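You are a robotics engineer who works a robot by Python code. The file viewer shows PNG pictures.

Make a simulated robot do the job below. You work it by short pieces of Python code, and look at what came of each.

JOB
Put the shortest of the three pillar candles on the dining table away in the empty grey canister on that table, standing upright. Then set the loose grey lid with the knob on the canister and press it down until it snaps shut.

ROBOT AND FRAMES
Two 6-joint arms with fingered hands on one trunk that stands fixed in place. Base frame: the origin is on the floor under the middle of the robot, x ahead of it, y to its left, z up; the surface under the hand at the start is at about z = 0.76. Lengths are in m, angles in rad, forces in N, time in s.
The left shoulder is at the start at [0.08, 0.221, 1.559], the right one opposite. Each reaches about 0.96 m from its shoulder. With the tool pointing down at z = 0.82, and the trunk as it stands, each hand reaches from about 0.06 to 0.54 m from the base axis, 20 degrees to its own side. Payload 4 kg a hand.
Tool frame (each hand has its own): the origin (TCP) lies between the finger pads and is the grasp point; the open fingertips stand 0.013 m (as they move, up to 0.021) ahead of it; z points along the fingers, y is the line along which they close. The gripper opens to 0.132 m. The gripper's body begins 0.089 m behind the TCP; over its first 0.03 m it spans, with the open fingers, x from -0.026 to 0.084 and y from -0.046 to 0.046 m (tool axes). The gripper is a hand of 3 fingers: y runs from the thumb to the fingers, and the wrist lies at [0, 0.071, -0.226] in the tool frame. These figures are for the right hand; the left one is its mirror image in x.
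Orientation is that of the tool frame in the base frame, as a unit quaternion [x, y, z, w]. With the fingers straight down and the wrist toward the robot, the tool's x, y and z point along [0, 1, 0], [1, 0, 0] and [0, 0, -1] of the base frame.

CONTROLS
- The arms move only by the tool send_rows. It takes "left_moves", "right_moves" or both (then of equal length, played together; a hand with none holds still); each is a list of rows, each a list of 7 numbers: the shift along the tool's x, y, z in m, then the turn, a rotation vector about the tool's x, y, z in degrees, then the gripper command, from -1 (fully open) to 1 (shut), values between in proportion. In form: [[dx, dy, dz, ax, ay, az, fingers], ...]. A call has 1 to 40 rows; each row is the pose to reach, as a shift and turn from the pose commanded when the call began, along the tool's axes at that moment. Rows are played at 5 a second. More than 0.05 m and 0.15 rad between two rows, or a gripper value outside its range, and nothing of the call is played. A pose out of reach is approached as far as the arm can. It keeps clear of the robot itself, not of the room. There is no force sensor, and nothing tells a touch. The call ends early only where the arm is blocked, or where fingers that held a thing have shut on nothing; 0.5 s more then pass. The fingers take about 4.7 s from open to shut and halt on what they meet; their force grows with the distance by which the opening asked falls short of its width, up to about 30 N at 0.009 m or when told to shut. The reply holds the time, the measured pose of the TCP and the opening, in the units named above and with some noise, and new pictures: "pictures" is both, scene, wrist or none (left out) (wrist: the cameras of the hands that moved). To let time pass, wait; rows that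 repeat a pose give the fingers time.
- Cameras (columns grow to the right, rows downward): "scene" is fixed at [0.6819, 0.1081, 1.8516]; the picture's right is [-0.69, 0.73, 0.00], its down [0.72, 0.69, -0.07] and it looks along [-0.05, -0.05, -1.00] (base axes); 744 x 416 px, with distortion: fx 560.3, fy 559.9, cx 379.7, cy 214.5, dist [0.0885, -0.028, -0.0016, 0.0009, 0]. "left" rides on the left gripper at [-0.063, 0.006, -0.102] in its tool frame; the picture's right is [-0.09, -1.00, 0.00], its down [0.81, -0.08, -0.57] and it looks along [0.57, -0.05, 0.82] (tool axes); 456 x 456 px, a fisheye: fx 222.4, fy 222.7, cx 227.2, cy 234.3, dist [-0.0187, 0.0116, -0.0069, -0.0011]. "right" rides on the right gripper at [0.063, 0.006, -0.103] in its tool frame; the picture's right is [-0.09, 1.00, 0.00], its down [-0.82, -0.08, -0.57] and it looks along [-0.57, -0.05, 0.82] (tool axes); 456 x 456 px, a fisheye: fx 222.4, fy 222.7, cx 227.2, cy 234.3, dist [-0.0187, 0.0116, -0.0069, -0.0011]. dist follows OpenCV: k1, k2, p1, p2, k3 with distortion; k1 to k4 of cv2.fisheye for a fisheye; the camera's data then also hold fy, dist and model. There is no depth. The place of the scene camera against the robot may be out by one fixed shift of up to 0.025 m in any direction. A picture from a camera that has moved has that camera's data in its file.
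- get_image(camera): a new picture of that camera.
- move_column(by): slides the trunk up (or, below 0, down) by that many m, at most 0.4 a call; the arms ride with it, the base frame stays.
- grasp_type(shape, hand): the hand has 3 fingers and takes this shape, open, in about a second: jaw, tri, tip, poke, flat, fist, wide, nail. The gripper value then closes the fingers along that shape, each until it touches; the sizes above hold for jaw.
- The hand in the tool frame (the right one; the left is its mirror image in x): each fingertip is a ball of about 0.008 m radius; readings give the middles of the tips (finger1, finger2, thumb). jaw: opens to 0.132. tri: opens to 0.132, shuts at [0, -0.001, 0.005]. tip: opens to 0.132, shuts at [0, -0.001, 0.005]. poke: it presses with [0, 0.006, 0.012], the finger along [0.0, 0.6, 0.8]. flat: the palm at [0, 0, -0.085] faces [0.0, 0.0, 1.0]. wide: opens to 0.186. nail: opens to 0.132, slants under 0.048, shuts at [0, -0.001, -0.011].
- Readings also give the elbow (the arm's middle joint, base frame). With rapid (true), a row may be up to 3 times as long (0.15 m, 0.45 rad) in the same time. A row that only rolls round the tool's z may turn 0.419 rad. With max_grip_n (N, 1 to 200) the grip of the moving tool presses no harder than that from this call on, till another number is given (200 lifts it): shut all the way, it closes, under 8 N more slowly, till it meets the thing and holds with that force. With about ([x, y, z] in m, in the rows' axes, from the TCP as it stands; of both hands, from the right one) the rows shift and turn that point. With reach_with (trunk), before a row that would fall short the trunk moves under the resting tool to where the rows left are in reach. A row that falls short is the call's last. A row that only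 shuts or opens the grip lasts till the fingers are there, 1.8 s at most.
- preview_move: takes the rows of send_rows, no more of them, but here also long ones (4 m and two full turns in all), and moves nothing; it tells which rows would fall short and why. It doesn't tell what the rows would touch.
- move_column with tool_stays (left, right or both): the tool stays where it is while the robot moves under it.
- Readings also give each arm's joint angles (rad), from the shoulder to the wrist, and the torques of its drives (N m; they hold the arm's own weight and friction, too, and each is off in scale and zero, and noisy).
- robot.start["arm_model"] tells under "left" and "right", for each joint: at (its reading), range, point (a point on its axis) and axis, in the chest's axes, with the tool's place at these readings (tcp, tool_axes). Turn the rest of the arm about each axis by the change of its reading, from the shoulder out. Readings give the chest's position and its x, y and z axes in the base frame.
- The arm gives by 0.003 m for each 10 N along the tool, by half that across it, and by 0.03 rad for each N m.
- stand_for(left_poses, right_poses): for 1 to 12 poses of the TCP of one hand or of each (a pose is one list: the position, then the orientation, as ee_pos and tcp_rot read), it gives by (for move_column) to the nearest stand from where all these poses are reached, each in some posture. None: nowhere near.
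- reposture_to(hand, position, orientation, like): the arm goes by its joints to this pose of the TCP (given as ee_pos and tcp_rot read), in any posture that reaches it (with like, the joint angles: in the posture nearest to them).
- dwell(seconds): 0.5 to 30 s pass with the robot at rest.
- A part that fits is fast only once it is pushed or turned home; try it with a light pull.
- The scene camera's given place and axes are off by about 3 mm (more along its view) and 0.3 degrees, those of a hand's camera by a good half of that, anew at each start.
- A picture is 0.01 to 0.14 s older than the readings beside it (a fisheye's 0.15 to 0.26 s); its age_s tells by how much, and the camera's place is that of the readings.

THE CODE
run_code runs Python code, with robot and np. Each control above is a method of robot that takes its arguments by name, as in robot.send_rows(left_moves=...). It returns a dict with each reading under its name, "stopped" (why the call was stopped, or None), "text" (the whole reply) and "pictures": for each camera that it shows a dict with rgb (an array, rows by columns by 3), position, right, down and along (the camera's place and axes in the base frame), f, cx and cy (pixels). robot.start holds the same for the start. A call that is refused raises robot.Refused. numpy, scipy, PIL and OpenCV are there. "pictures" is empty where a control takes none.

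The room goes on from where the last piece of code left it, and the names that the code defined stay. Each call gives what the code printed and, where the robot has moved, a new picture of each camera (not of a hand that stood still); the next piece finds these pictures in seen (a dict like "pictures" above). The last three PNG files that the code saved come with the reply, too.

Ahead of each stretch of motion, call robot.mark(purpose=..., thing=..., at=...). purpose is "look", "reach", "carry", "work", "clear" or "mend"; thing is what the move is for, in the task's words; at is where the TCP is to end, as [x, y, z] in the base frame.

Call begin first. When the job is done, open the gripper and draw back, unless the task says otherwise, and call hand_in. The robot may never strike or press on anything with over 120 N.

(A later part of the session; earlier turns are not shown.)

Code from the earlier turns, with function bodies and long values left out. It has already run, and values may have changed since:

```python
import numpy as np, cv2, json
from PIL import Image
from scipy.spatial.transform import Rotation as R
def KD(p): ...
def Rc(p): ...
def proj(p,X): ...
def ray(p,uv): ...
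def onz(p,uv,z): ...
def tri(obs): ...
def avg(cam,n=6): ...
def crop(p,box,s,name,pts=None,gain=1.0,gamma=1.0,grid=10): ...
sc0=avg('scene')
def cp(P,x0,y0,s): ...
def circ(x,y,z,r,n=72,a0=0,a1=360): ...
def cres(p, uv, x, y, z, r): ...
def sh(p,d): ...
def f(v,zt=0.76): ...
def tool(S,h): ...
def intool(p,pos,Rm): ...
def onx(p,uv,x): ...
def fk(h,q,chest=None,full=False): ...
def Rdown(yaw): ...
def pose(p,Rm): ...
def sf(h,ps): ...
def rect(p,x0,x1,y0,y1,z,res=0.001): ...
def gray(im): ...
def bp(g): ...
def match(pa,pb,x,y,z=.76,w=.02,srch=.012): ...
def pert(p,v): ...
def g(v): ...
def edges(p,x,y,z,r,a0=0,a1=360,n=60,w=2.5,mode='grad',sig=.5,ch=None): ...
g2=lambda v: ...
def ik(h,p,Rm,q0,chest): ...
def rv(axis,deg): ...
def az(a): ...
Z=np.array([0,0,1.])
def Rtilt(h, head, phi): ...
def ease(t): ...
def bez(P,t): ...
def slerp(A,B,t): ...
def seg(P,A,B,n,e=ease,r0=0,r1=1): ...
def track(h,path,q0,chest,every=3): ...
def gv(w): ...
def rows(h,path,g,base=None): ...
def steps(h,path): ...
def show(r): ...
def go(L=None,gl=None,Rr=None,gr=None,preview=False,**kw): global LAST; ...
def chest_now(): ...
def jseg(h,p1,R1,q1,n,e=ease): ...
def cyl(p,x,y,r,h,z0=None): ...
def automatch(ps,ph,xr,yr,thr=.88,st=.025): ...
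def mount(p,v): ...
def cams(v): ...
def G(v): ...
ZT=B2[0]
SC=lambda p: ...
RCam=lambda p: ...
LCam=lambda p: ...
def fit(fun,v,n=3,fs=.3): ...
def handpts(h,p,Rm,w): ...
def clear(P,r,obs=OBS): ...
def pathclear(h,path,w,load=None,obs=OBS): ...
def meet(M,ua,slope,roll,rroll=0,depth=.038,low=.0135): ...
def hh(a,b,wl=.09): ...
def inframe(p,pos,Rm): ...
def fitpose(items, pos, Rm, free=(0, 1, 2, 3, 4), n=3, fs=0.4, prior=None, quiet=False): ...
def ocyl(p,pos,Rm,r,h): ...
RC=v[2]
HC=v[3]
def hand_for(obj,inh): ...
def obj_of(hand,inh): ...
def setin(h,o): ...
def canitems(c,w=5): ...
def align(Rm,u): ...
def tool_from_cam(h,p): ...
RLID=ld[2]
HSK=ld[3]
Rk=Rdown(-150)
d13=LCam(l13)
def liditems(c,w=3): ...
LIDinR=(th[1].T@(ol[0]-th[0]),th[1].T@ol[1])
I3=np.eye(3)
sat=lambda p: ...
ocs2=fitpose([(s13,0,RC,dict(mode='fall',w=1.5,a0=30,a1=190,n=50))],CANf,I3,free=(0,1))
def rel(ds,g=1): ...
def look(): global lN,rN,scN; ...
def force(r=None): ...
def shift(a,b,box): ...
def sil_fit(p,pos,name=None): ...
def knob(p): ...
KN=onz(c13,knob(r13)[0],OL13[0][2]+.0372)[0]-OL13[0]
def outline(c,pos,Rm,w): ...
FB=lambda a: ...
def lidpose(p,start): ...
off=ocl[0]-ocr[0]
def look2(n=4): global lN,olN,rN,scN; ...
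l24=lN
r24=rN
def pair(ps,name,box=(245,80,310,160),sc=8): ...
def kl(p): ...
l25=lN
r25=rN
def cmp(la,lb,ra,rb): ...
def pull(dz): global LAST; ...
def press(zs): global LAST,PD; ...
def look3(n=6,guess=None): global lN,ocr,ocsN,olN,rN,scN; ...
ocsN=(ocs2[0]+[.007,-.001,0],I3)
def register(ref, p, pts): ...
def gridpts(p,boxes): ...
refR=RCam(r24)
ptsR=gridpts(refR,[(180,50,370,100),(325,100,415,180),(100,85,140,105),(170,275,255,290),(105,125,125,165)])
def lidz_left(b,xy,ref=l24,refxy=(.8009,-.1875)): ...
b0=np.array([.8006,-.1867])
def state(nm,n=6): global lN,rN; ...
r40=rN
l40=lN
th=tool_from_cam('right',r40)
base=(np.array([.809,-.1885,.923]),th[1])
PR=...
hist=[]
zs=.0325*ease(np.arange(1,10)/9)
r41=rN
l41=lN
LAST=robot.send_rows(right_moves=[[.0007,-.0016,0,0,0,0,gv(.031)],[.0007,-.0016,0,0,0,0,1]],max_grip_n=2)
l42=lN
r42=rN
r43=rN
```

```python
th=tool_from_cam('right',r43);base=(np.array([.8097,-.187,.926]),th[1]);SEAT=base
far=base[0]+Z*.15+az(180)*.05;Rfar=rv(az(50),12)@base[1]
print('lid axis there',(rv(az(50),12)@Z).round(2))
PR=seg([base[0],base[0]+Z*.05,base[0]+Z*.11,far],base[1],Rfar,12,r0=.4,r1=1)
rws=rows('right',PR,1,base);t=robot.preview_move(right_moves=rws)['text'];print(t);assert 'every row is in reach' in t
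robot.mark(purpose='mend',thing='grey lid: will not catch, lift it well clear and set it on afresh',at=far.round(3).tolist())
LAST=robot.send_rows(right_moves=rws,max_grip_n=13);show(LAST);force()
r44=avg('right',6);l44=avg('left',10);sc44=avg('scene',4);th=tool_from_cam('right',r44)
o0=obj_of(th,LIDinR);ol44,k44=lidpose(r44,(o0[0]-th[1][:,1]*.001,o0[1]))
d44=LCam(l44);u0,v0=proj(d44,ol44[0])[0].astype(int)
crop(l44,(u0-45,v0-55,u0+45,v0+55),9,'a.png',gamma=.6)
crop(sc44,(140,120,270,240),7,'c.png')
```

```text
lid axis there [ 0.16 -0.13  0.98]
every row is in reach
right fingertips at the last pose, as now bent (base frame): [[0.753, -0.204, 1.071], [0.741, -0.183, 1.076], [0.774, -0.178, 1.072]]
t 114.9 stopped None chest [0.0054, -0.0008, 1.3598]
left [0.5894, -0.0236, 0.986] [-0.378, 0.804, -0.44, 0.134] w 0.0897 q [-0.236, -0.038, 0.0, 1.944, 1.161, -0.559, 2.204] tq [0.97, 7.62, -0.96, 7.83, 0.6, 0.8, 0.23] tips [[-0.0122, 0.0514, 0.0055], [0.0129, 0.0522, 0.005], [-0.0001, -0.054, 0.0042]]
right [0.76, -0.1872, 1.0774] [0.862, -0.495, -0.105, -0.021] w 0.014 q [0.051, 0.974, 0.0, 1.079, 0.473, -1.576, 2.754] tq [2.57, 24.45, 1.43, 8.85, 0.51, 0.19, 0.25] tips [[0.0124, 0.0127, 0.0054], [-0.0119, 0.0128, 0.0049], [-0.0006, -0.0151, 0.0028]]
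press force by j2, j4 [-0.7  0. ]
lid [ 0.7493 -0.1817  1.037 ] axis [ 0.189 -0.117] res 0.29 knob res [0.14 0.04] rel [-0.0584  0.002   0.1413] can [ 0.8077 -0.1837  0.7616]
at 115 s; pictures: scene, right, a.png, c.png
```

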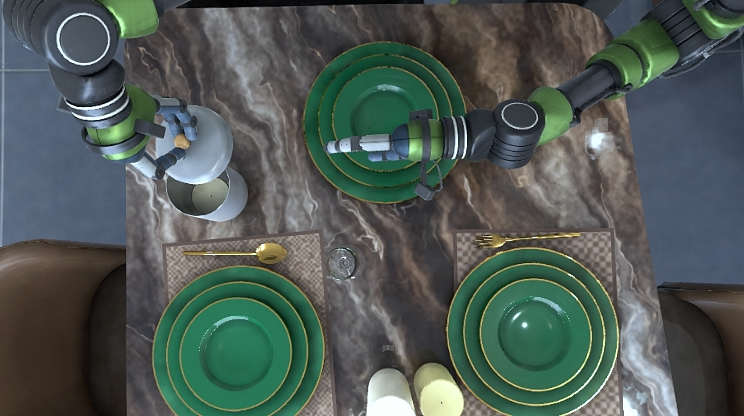

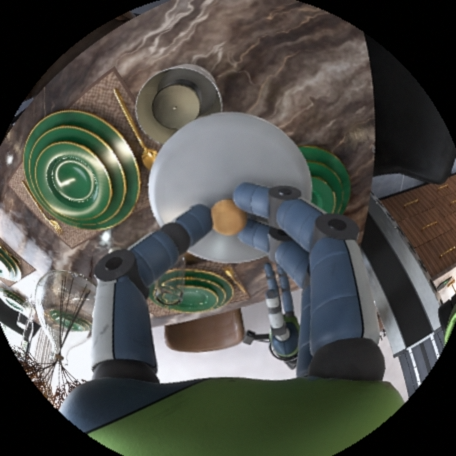

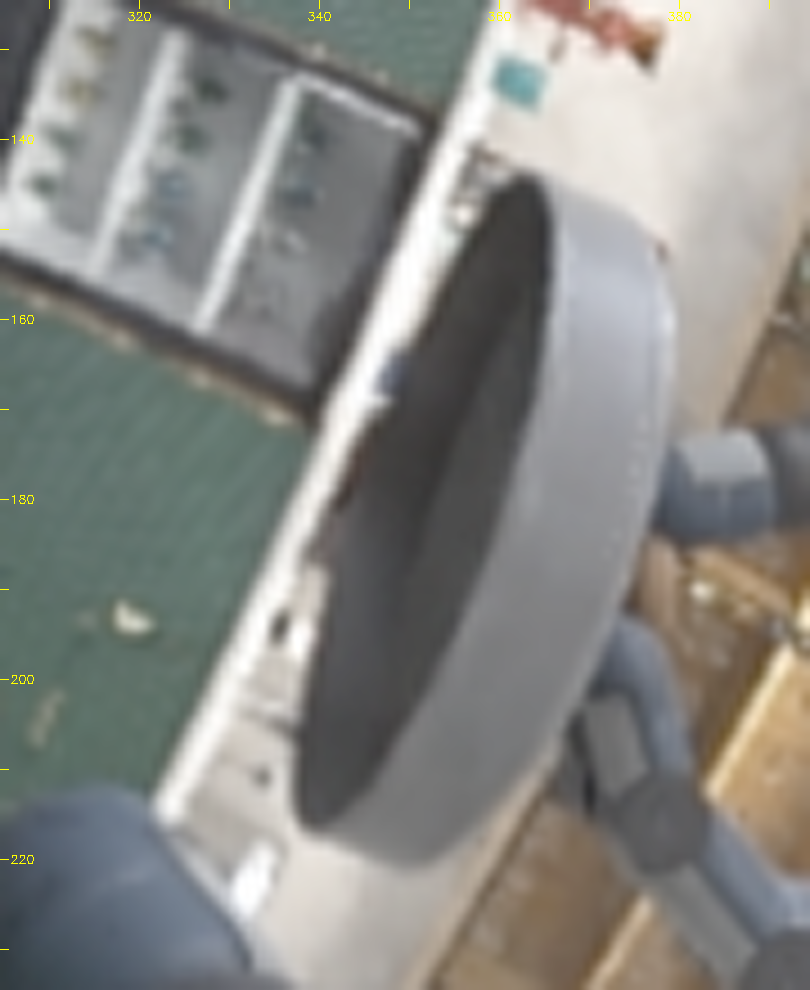

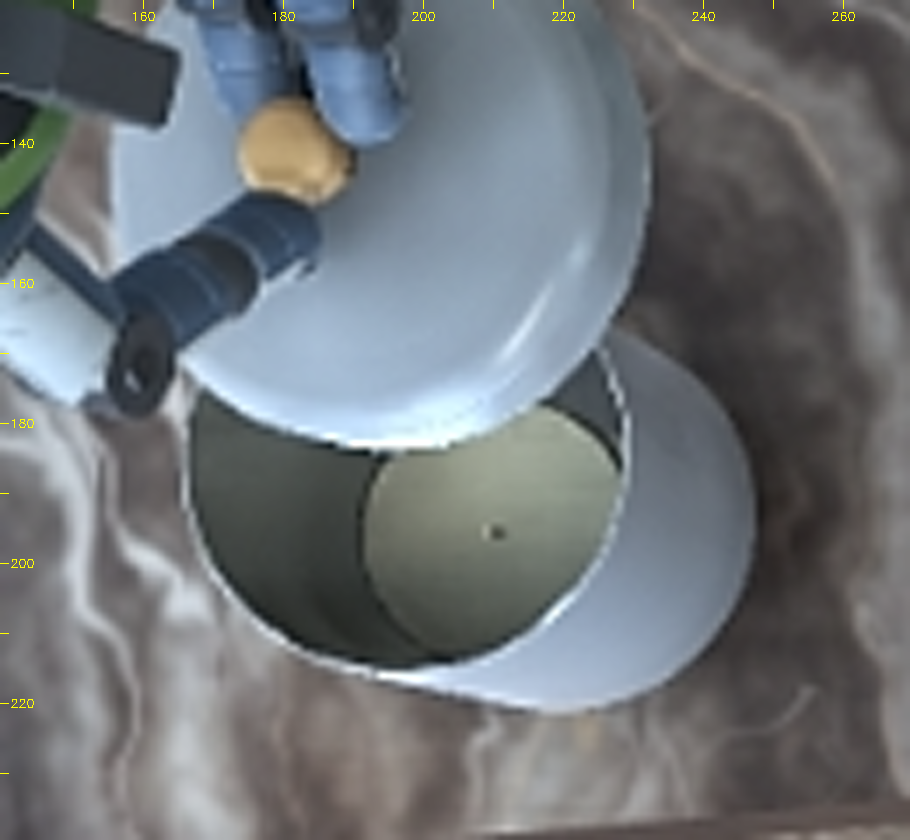

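```python
INH=(th[1].T@(ol44[0]-th[0]),th[1].T@ol44[1])
K=np.array([.8072,-.1877,ZT])
tg=hand_for((K+Z*(HC+.008),align(ol44[1],Z)),INH)
b=((th[0]+np.array(LAST['right_ee_pos'])+far)/3,th[1])
PR=seg([b[0],tg[0]+Z*.09,tg[0]+Z*.04,tg[0]],b[1],tg[1],13,r0=0,r1=.7)
robot.mark(purpose='mend',thing='grey lid: set it on centred and level afresh',at=(tg[0]-Z*.02).round(3).tolist())
LAST=robot.send_rows(right_moves=rows('right',PR,1,b));show(LAST);force()
r45=avg('right',6);l45=avg('left',6);th=tool_from_cam('right',r45)
ol45,k45=lidpose(r45,obj_of(th,INH))
ca,va=register(refR,RCam(r45),ptsR);print(va.round(1));o=fitpose(liditems(ca,4),ol45[0],I3,free=(0,1,2),n=4,quiet=True);print('registered',o[0].round(4))
dl=dict(d13);dl['rgb']=l45['rgb']
crop(l45,(240,75,325,170),10,'b.png',pts=[ocyl(dl,ol45[0]+off,ol45[1],RLID,HSK),ocyl(dl,k45+off,I3,RC,HC)],gamma=.7)
```

```text
t 118.1 stopped None chest [0.0054, -0.0006, 1.3598]
left [0.5895, -0.0234, 0.986] [-0.378, 0.804, -0.44, 0.134] w 0.0897 q [-0.236, -0.038, 0.0, 1.944, 1.161, -0.559, 2.204] tq [0.98, 7.73, -1.02, 7.59, 0.63, 0.81, 0.22] tips [[-0.0122, 0.0514, 0.0055], [0.0129, 0.0522, 0.005], [-0.0001, -0.054, 0.0042]]
right [0.8094, -0.1868, 0.9457] [0.868, -0.496, 0.006, -0.016] w 0.014 q [0.01, 0.888, 0.0, 0.846, 0.4, -1.11, 2.538] tq [2.54, 24.76, 1.0, 9.44, 0.26, 0.52, 0.16] tips [[0.0124, 0.0127, 0.0054], [-0.0119, 0.0128, 0.0049], [-0.0006, -0.0151, 0.0028]]
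press force by j2, j4 [-1.  -1.4]
lid [ 0.8067 -0.1867  0.9037] axis [ 0.001 -0.005] res 0.28 knob res [0.28 0.33] rel [-0.001  -0.0003  0.0081] can [ 0.8077 -0.1864  0.7616]
[-0.9 -0.9 -1.1 -0.2 -1.6  1.  -0. ]
registered [ 0.806  -0.1876  0.9029]
at 118 s; pictures: scene, right, b.png
```

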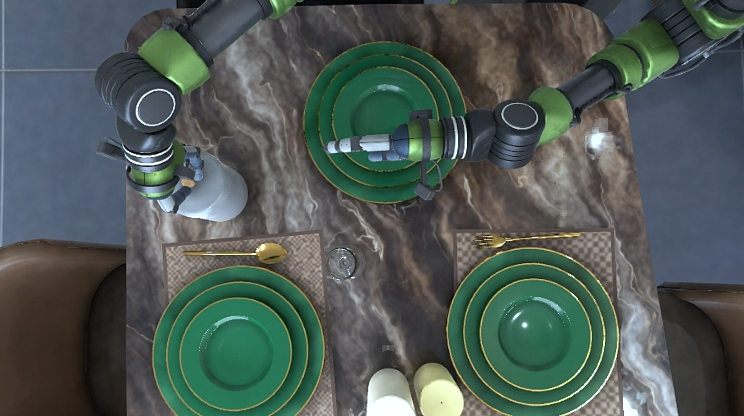

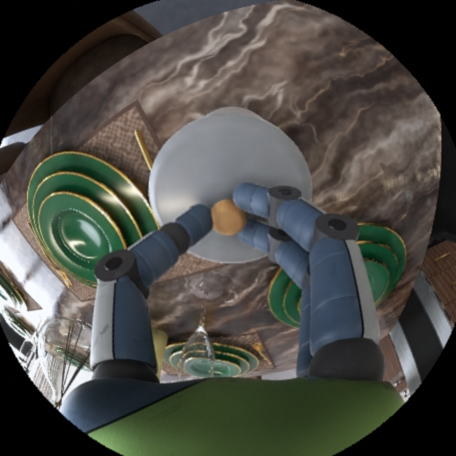

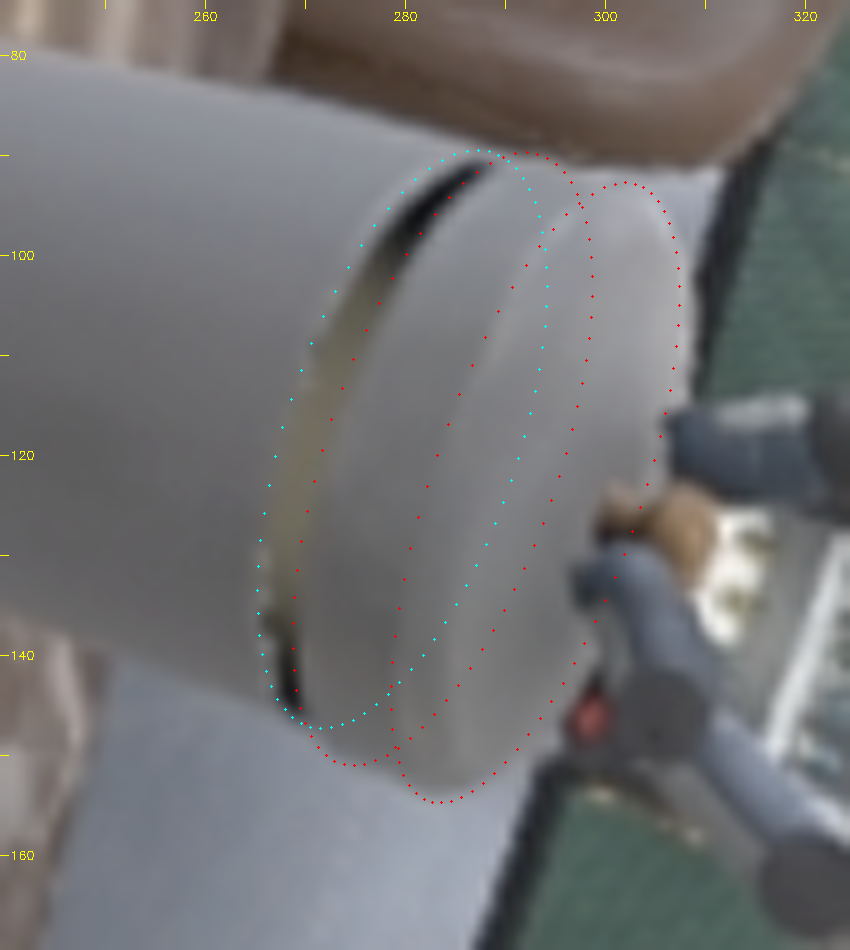

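```python
Rt=th[1]
LAST=robot.send_rows(right_moves=rel([(.0002*min(z/.005,1),0,-z) for z in(.002,.005,.009,.013,.016,.018)]));print(LAST['time_s'],LAST['right_ee_pos']);force()
state('entered',4)
robot.mark(purpose='work',thing='grey lid: press it down until it snaps shut',at=[.809,-.187,.919])
PD=0;hist6=[]
for k,dz in enumerate([.006,.005,.006,.006,.006,.005]):
    LAST=robot.send_rows(right_moves=rel([(-dz*f*.08*(k>0),0,-dz*f) for f in(.5,1,1)]));PD+=dz
    print('depth',round(PD,4),LAST['time_s'],LAST['stopped'],LAST['right_ee_pos'],LAST['right_joint torques']);force()
    z=state('press',4);hist6.append((rN,lN));print('   left',lidz_left(lN,b0+(.0057,-.0012)))
    if z[2]<.8815 or LAST['stopped']: break
```

```text
119.7 [0.808, -0.1882, 0.9278]
press force by j2, j4 [-0.5 -0.8]
  entered cam z 1.0320 knob [ 0.8093 -0.1881  0.928 ] lid by outline [ 0.8062 -0.1877  0.888 ] foot-table px [ 0.04 -0.22]
depth 0.006 120.4 None [0.8091, -0.1871, 0.9254] [2.63, 22.74, 1.83, 7.35, 0.08, 0.18, 0.09]
press force by j2, j4 [1.7 3.6]
    press cam z 1.0270 knob [ 0.8088 -0.1873  0.9226] lid by outline [ 0.8063 -0.1879  0.8823] foot-table px [ 0.04 -0.32]
   left [1.1 1.2 0.8 1. ]
depth 0.011 121.1 None [0.8096, -0.1866, 0.9224] [3.02, 18.53, 1.17, 5.26, -0.12, -0.17, 0.16]
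press force by j2, j4 [7.5 8.7]
    press cam z 1.0250 knob [ 0.8091 -0.1872  0.9216] lid by outline [ 0.8066 -0.1874  0.8811] foot-table px [-0.06  0.  ]
   left [-3.2  0.4 -0.2  0.3]
at 121 s; pictures: scene, right
```

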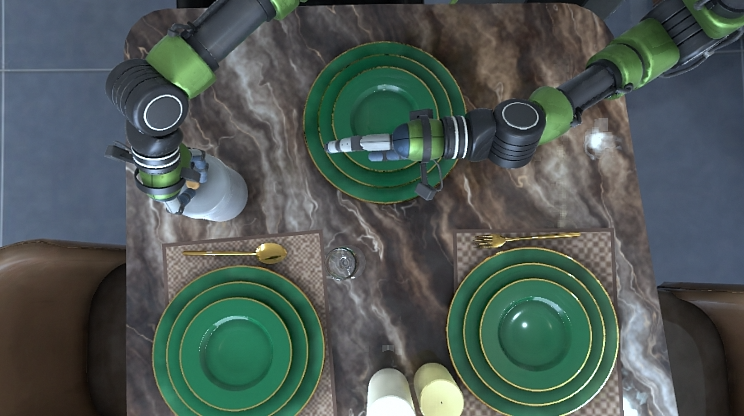

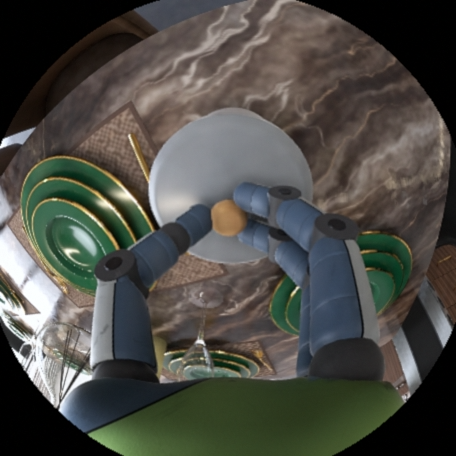

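```python
th=tool_from_cam('right',rN);Rt=th[1]
wv=np.degrees(Rt.T@R.from_matrix(align(-Rt,Z)@(-Rt).T).as_rotvec());print(wv)
rws=[[0,0,0,0,0,0,gv(.036)]]
for i,z in enumerate([-.002,-.005,-.008,-.008,-.005,0,.004,.0065,.007]):
    rws.append(list(map(float,np.r_[Rt.T@np.array([z*.08,0,z]),wv*min((i+1)/2,1),gv(.036)])))
LAST=robot.send_rows(right_moves=rws);show(LAST);force()
state('unloaded');r46=rN;l46=lN;print(knob(r46),lidz_left(lN,b0+(.0057,-.0012)))
lidpose(r46,(np.array([.807,-.187,.881]),I3))
```

```text
[-2.36948752  0.02133816  0.        ]
t 124.5 stopped None chest [0.0033, 0.0003, 1.359]
left [0.591, -0.024, 0.9869] [-0.377, 0.804, -0.44, 0.134] w 0.0897 q [-0.236, -0.038, 0.0, 1.946, 1.157, -0.559, 2.208] tq [0.76, 8.15, -0.88, 7.29, 0.59, 0.9, 0.22] tips [[-0.0122, 0.0514, 0.0055], [0.0129, 0.0522, 0.005], [-0.0001, -0.054, 0.0042]]
right [0.8095, -0.1873, 0.9239] [0.868, -0.497, -0.006, 0.003] w 0.0371 q [0.003, 0.934, 0.0, 0.705, 0.387, -1.056, 2.517] tq [1.58, 24.81, 1.21, 9.13, 0.31, 0.49, 0.08] tips [[0.0113, 0.0275, 0.0063], [-0.0121, 0.0265, 0.0062], [-0.0005, -0.0266, 0.0042]]
press force by j2, j4 [-1.1 -0.7]
 unloaded cam z 1.0261 knob [ 0.8095 -0.1873  0.9206] lid by outline [ 0.8077 -0.1873  0.881 ] foot-table px [ 0.19 -0.33]
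(array([223.96, 218.1 ]), np.int64(205), np.int64(243), np.int64(200), np.int64(236)) [ 0.7 -0.3 -1.2  0.6]
lid [ 0.8085 -0.187   0.8814] axis [-0.005 -0.004] res 0.35 knob res [0.06 0.41] rel [-0.0004 -0.     -0.0143] can [ 0.809  -0.1869  0.7616]
at 125 s; pictures: scene, right
```

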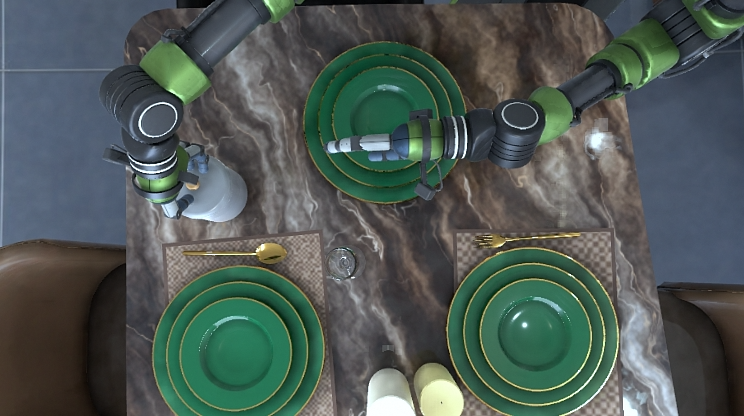

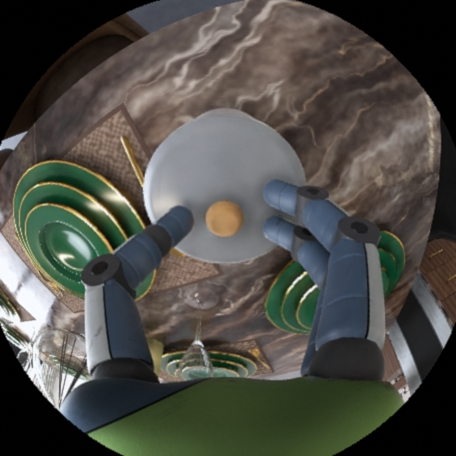

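```python
robot.mark(purpose='work',thing='grey lid: check the snap with a light pull',at=[.812,-.186,.926])
LAST=robot.send_rows(right_moves=[[-.0004,-.0026,-.001,0,0,0,gv(.032)],[-.0004,-.0026,-.001,0,0,0,1]],max_grip_n=2);show(LAST);force()
z0=state('gripped');l47=lN;r47=rN;print(knob(rN))
pull(.0015);z1=state('pull 1.5');l48=lN;r48=rN
```

```text
t 126.3 stopped None chest [0.0033, 0.0001, 1.359]
left [0.5892, -0.0238, 0.9859] [-0.377, 0.804, -0.44, 0.134] w 0.0897 q [-0.237, -0.037, 0.0, 1.944, 1.159, -0.557, 2.206] tq [1.03, 7.81, -0.76, 7.72, 0.62, 0.8, 0.23] tips [[-0.0122, 0.0514, 0.0055], [0.0129, 0.0522, 0.005], [-0.0001, -0.054, 0.0042]]
right [0.8131, -0.1869, 0.9255] [0.868, -0.497, -0.006, 0.003] w 0.0133 q [0.002, 0.948, 0.0, 0.682, 0.387, -1.047, 2.517] tq [1.83, 24.02, 0.52, 9.1, 0.42, 0.51, 0.11] tips [[0.0113, 0.0137, 0.006], [-0.013, 0.0144, 0.0061], [-0.0007, -0.0174, 0.0039]]
press force by j2, j4 [-0.  -0.6]
  gripped cam z 1.0278 knob [ 0.8111 -0.1861  0.9202] lid by outline [ 0.8087 -0.187   0.8803] foot-table px [ 0.25 -0.45]
(array([227.29, 215.4 ]), np.int64(210), np.int64(246), np.int64(197), np.int64(233))
127.2 None [0.8105, -0.1864, 0.925] [0.002, 0.944, 0.0, 0.691, 0.386, -1.052, 2.519] [2.05, 24.41, 1.29, 9.84, 0.35, 0.37, 0.22] [[0.0113, 0.0137, 0.006], [-0.013, 0.0144, 0.0061], [-0.0007, -0.0174, 0.0039]] [0.0036, 0.0002, 1.359]
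press force by j2, j4 [-0.6 -2.5]
 pull 1.5 cam z 1.0281 knob [ 0.811  -0.1855  0.9202] lid by outline [ 0.8085 -0.1866  0.8804] foot-table px [ 0.24 -0.47]
at 127 s; pictures: scene, right
```

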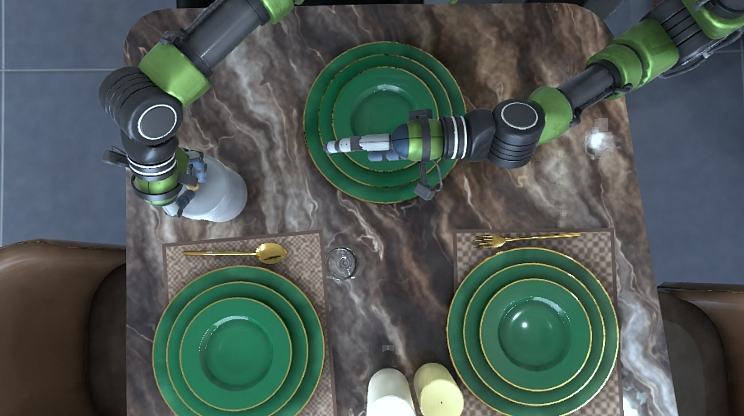

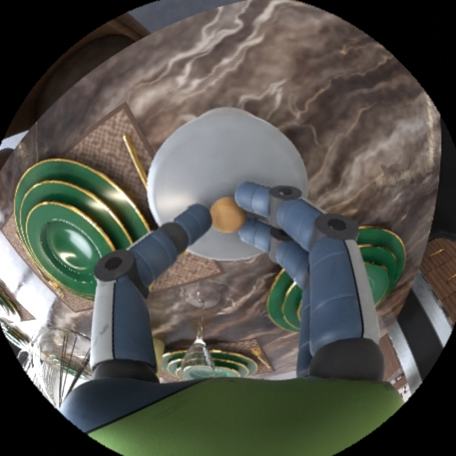

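```python
sc48=avg('scene',6)
ks=fitpose([(SC(sc48),0,RC,dict(mode='fall',w=2,a0=30,a1=190,n=50))],ocsN[0],I3,free=(0,1),quiet=True);print('can scene',ks[0].round(4))
for nm,a,b in[('3rd unl',r24,l24),('3rd grip',r25,l25),('rest3',r40,l40),('5th unl',r41,l41),('5th grip',r42,l42),('6th 3N',*hist6[0]),('6th 8N',*hist6[1]),('unl',r46,l46),('grip',r47,l47),('pull',r48,l48)]:
    print('%9s'%nm,end=' ');kn=onz(RCam(a),knob(a)[0],.8812+.0372)[0];ocr=(np.r_[kn[:2],ZT],I3);lidpose(a,(np.r_[kn[:2]-KN[:2],.8812],I3))
pair([l42,hist6[1][1],l46],'a.png');pair([l42,l47,l48],'b.png')
crop(sc48,(140,130,260,240),8,'c.png')
```

```text
can scene [ 0.8093 -0.1866  0.7616]
  3rd unl lid [ 0.8007 -0.1875  0.8808] axis [-0.007 -0.007] res 0.31 knob res [-0.05  0.47] rel [-0.0005 -0.     -0.0149] can [ 0.8013 -0.1875  0.7616]
 3rd grip lid [ 0.8007 -0.1878  0.8796] axis [ 0.005 -0.   ] res 0.28 knob res [0.07 0.4 ] rel [-0.0003  0.0002 -0.0161] can [ 0.801  -0.188   0.7616]
    rest3 lid [ 0.8072 -0.1884  0.8818] axis [-0.003 -0.006] res 0.28 knob res [-0.    0.27] rel [-0.0004 -0.0005 -0.0139] can [ 0.8076 -0.188   0.7616]
  5th unl lid [ 0.8068 -0.1866  0.882 ] axis [-0.006 -0.005] res 0.28 knob res [0.03 0.23] rel [-0.0005 -0.0006 -0.0137] can [ 0.8072 -0.186   0.7616]
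 5th grip lid [ 0.807  -0.1868  0.8826] axis [0.004 0.002] res 0.3 knob res [0.16 0.3 ] rel [-0.0001 -0.0004 -0.0131] can [ 0.8071 -0.1864  0.7616]
   6th 3N lid [ 0.8061 -0.1869  0.8827] axis [-0.003  0.002] res 0.3 knob res [0.17 0.3 ] rel [-0.0011 -0.0004 -0.013 ] can [ 0.8072 -0.1864  0.7616]
   6th 8N lid [ 0.8066 -0.1853  0.8814] axis [-0.001 -0.004] res 0.23 knob res [0.15 0.23] rel [-0.0011 -0.0004 -0.0143] can [ 0.8077 -0.1848  0.7616]
      unl lid [ 0.8085 -0.187   0.8814] axis [-0.005 -0.004] res 0.37 knob res [0.06 0.42] rel [-0.0004 -0.     -0.0143] can [ 0.809  -0.1869  0.7616]
     grip lid [ 0.8092 -0.1864  0.8798] axis [0.006 0.004] res 0.31 knob res [0.   0.34] rel [ 0.0005  0.0002 -0.0159] can [ 0.8087 -0.1865  0.7616]
     pull lid [ 0.8093 -0.1852  0.8803] axis [0.001 0.005] res 0.27 knob res [0.07 0.29] rel [-0.      0.0006 -0.0154] can [ 0.8094 -0.1858  0.7616]
at 127 s; pictures: a.png, b.png, c.png
```

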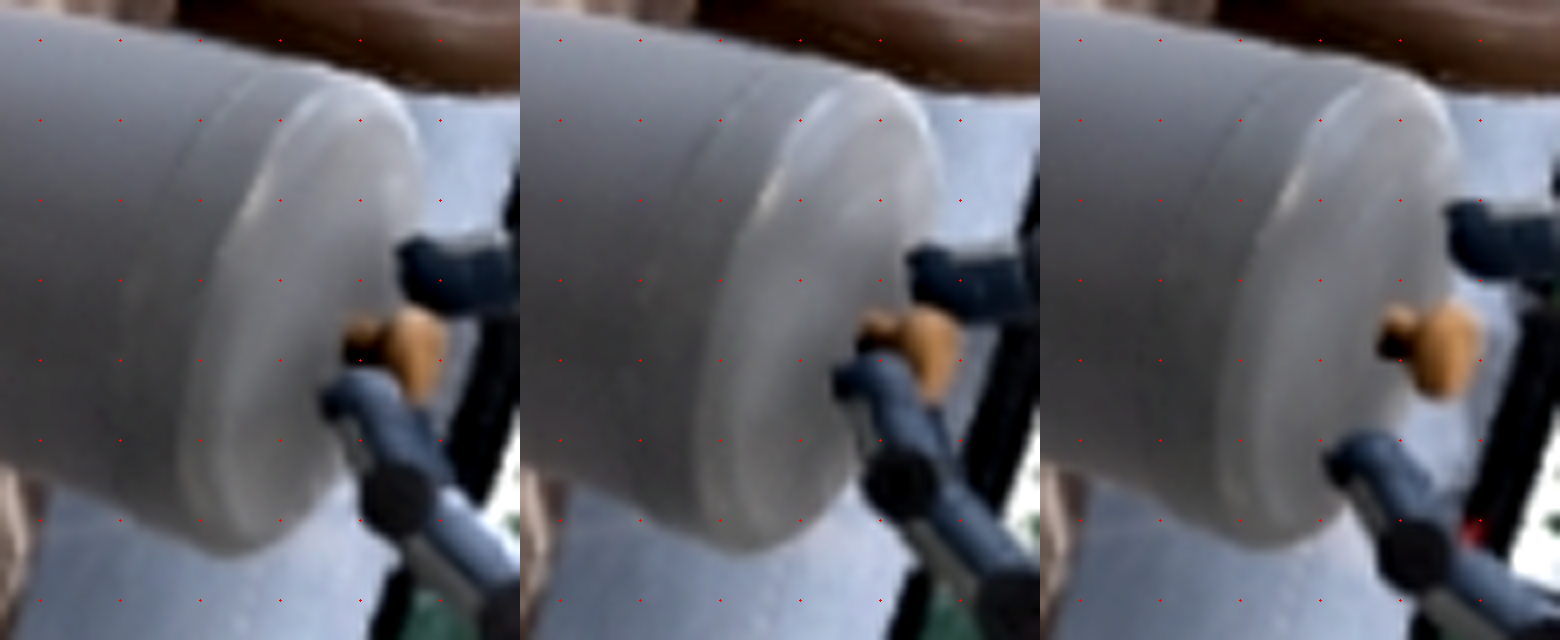

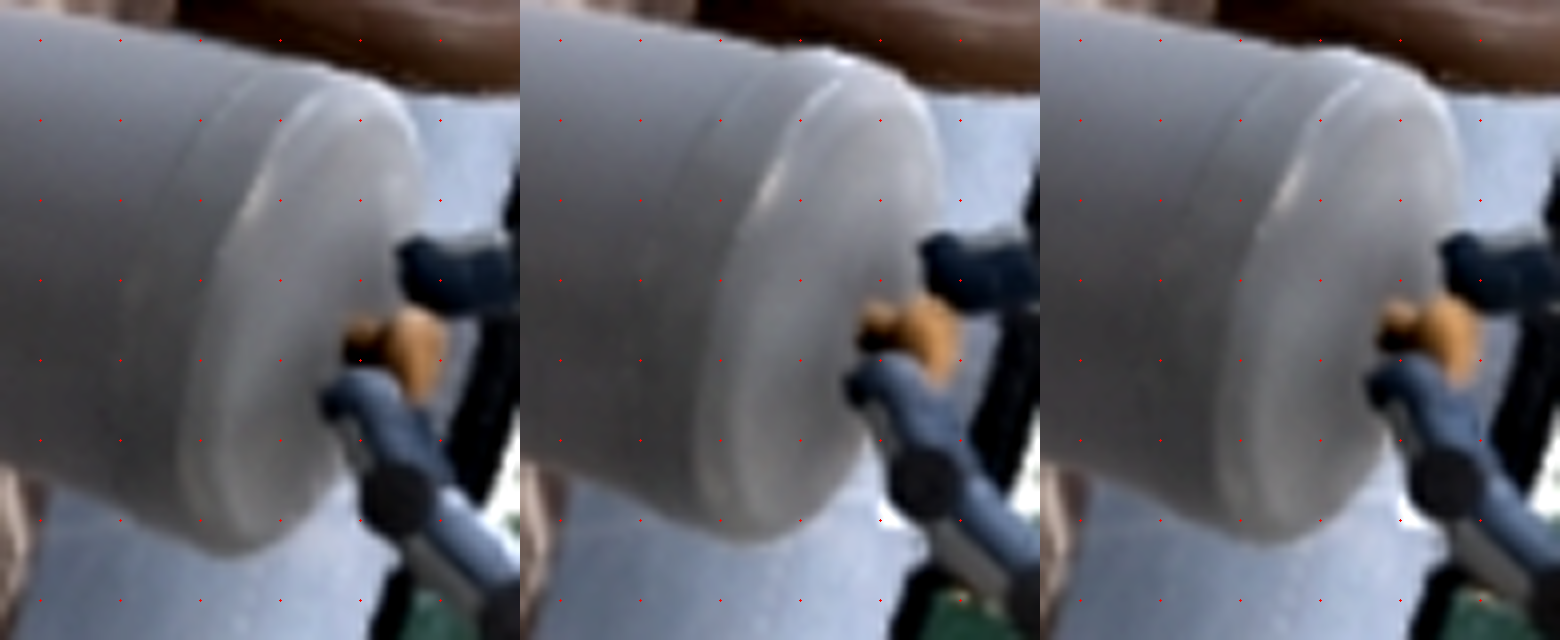

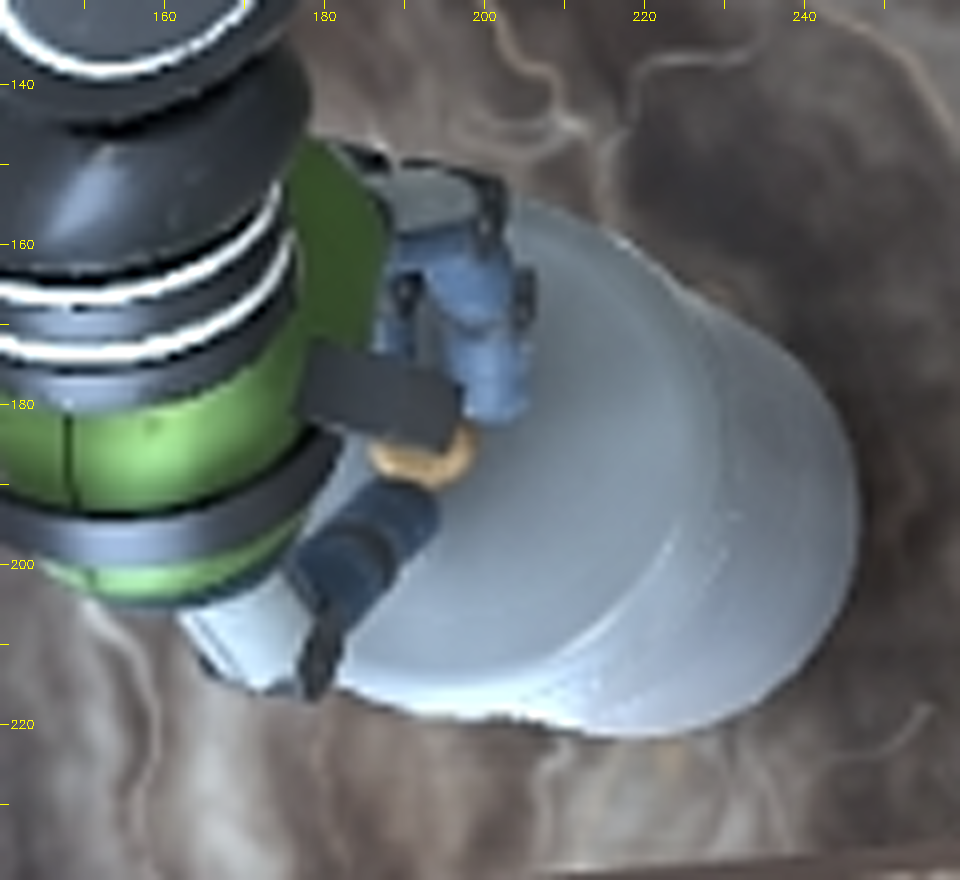

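```python
robot.mark(purpose='clear',thing='grey lid on the canister',at=[.812,-.186,.927])
LAST=robot.send_rows(right_moves=[[0,0,0,0,0,0,gv(.04)]]);show(LAST);force()
state('released',8);r49=rN;l49=lN;sc49=avg('scene',6)
ks=fitpose([(SC(sc49),0,RC,dict(mode='fall',w=2,a0=30,a1=190,n=50))],ks[0],I3,free=(0,1),quiet=True);print('can scene',ks[0].round(4))
lidpose(r49,(np.array([.809,-.186,.881]),I3));print(lidz_left(lN,b0+ks[0][:2]-ocs2[0][:2]))
pair([l41,l46,l49],'a.png')
```

```text
t 128.6 stopped None chest [0.0035, 0.0003, 1.359]
left [0.5892, -0.0236, 0.9859] [-0.377, 0.804, -0.44, 0.134] w 0.0897 q [-0.237, -0.037, 0.0, 1.944, 1.159, -0.557, 2.206] tq [0.96, 7.74, -0.86, 7.37, 0.6, 0.81, 0.21] tips [[-0.0122, 0.0514, 0.0055], [0.0129, 0.0522, 0.005], [-0.0001, -0.054, 0.0042]]
right [0.8105, -0.1863, 0.9253] [0.868, -0.497, -0.006, 0.003] w 0.0382 q [0.002, 0.944, 0.0, 0.693, 0.386, -1.052, 2.52] tq [2.14, 24.68, 1.73, 8.85, 0.29, 0.47, 0.1] tips [[0.0121, 0.028, 0.0054], [-0.0114, 0.0281, 0.0053], [0.0002, -0.0287, 0.0035]]
press force by j2, j4 [-0.9  0. ]
 released cam z 1.0285 knob [ 0.8103 -0.1864  0.9202] lid by outline [ 0.8083 -0.1865  0.8803] foot-table px [ 0.2  -0.39]
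can scene [ 0.8093 -0.1866  0.7616]
lid [ 0.8092 -0.1851  0.8799] axis [-0.003 -0.004] res 0.24 knob res [-0.04  0.34] rel [-0.0002  0.0008 -0.0158] can [ 0.8094 -0.1859  0.7616]
[ 0.1 -0.9 -2.  -0.4]
at 129 s; pictures: scene, right, a.png
```

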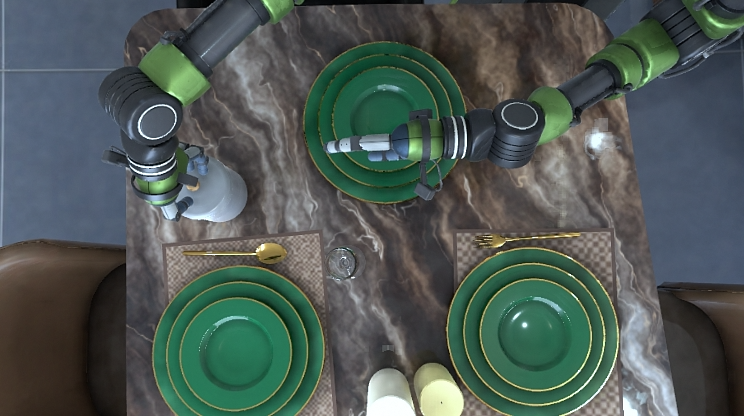

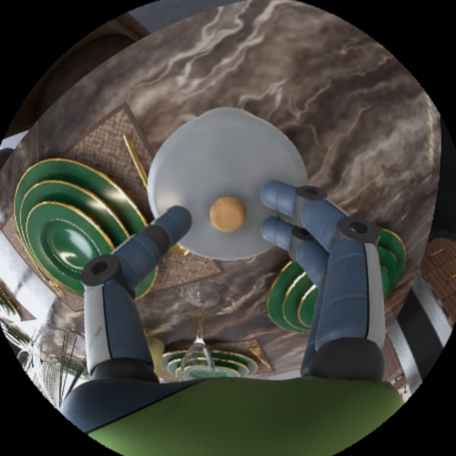

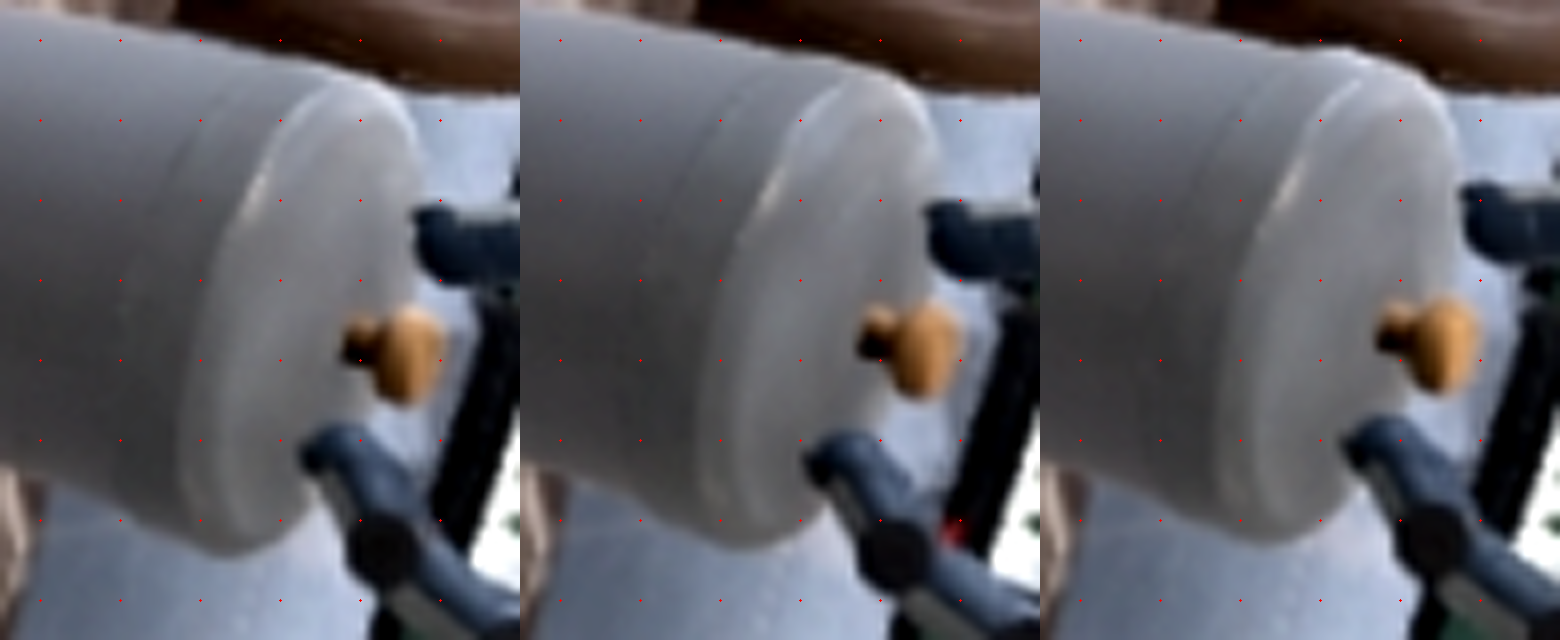

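```python
print(LAST['text'][:1500])
print(tool(LAST,'right'))
print(gv(0.038), gv(0.09), gv(0.132))
```

```text
time_s: 128.6
left_ee_pos: [0.5892, -0.0236, 0.9859]
left_tcp_rot: [-0.377, 0.804, -0.44, 0.134]
left_grip_width: 0.0897
left_shape: jaw
left_fingertips: [[-0.0122, 0.0514, 0.0055], [0.0129, 0.0522, 0.005], [-0.0001, -0.054, 0.0042]]
left_joint angles: [-0.237, -0.037, 0.0, 1.944, 1.159, -0.557, 2.206]
left_joint torques: [0.96, 7.74, -0.86, 7.37, 0.6, 0.81, 0.21]
left_elbow: [0.1022, 0.2187, 0.9827]
right_ee_pos: [0.8105, -0.1863, 0.9253]
right_tcp_rot: [0.868, -0.497, -0.006, 0.003]
right_grip_width: 0.0382
right_shape: jaw
right_fingertips: [[0.0121, 0.028, 0.0054], [-0.0114, 0.0281, 0.0053], [0.0002, -0.0287, 0.0035]]
right_joint angles: [0.002, 0.944, 0.0, 0.693, 0.386, -1.052, 2.52]
right_joint torques: [2.14, 24.68, 1.73, 8.85, 0.29, 0.47, 0.1]
right_elbow: [0.4052, -0.2195, 1.1701]
right joints allow a turn about the tool's z of: [0.349, -0.349]
trunk travel left (down, up): [-0.612, 0.228]
chest position: [0.0035, 0.0003, 1.359]
chest axes: [[1.0, 0.0, -0.003], [0.0, 1.0, 0.0002], [0.003, -0.0002, 1.0]]
(array([ 0.8105, -0.1863,  0.9253]), array([[ 0.50614606, -0.8623438 , -0.0133916 ],
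       [-0.86241577, -0.50620004,  0.00075564],
       [-0.00743045,  0.01116666, -0.99991004]]))
0.4242424242424243 -0.36363636363636354 -1.0
at 129 s; pictures: none, as the robot has not moved
```

```python
p0,R0=tool(LAST,'right')
end=np.array([0.72,-0.21,1.06])
P=seg([p0,p0+[0,0,0.07],np.array([0.79,-0.192,1.05]),end],R0,R0,11)
g=[]
for (p,_) in P:
    h=p[2]-p0[2]
    g.append(gv(0.038) if h<0.025 else gv(min(0.132,0.038+(h-0.025)/0.10*0.094)))
for (p,_),gg in zip(P,g): print(p.round(4),round(gg,2))
go(Rr=P,gr=g,preview=True)
```

```text
[ 0.8105 -0.1863  0.9302] 0.42
[ 0.81   -0.1864  0.9432] 0.42
[ 0.8083 -0.1869  0.9619] 0.26
[ 0.8042 -0.188   0.9835] -0.05
[ 0.7967 -0.19    1.0051] -0.36
[ 0.7853 -0.193   1.0244] -0.63
[ 0.7705 -0.1969  1.0397] -0.85
[ 0.7536 -0.2013  1.0502] -1.0
[ 0.7372 -0.2056  1.0564] -1.0
[ 0.7248 -0.2088  1.0592] -1.0
[ 0.72 -0.21  1.06] -1.0
[(np.float64(0.023), 0.0)]
every row is in reach
right fingertips at the last pose, as now bent (base frame): [[0.702, -0.233, 1.054], [0.69, -0.213, 1.055], [0.746, -0.194, 1.056]]
at 129 s; pictures: scene
```

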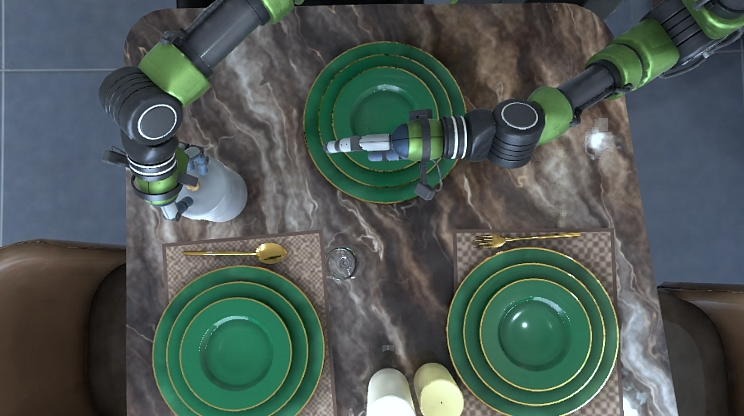

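```python
robot.mark(purpose='clear',thing='grey lid on the canister',at=list(map(float,end)))
r=go(Rr=P,gr=g,pictures='both')
l50=robot.get_image(camera='left')['pictures']['left']
r50=robot.get_image(camera='right')['pictures']['right']
sc50=robot.get_image(camera='scene')['pictures']['scene']
```

```text
t 131.3 stopped None chest [0.0032, 0.0002, 1.359]
left [0.5892, -0.0237, 0.9858] [-0.377, 0.804, -0.44, 0.134] w 0.0897 q [-0.237, -0.037, 0.0, 1.944, 1.159, -0.557, 2.206] tq [0.78, 7.76, -0.88, 7.58, 0.61, 0.83, 0.23] tips [[-0.0122, 0.0514, 0.0055], [0.0129, 0.0522, 0.005], [-0.0001, -0.054, 0.0042]]
right [0.7198, -0.2086, 1.0598] [0.868, -0.497, -0.005, 0.002] w 0.1316 q [0.042, 0.75, 0.0, 1.475, 0.358, -1.616, 2.7] tq [2.82, 21.15, 1.6, 8.12, 0.17, 0.36, 0.24] tips [[0.0118, 0.0743, 0.0043], [-0.0116, 0.0739, 0.0046], [-0.0001, -0.076, 0.0035]]
right off [-0.0002  0.0014 -0.0002] [ 0.04 -0.16 -0.  ]
at 131 s; pictures: scene, right
```

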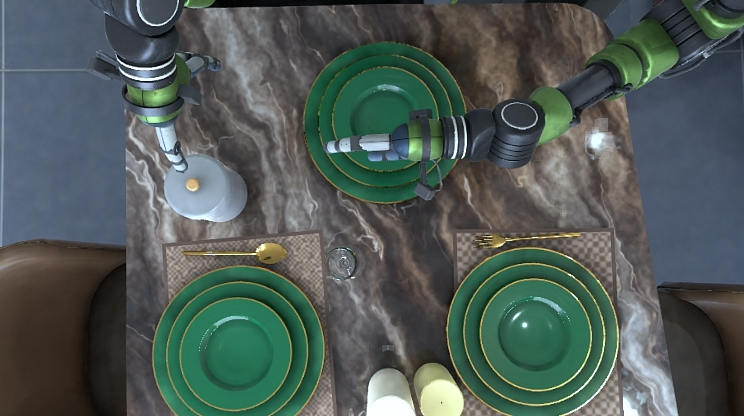

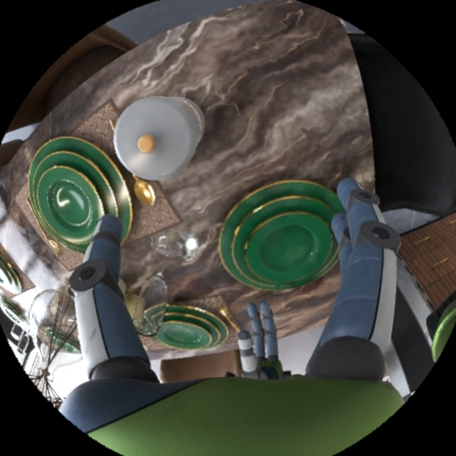

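```python
l50=avg('left',6); sc50=avg('scene',3)
print(kl(l49),kl(l50))
pair([l49,l50],'final_lid.png')
Image.fromarray(np.vstack([sc0['rgb'],sc50['rgb']])).resize((1116,1248)).save('final_scene.png')
Image.fromarray(l50['rgb']).resize((912,912)).save('final_left.png')
```

```text
[294.68 122.02] [294.55 122.2 ]
at 131 s; pictures: final_lid.png, final_scene.png, final_left.png
```

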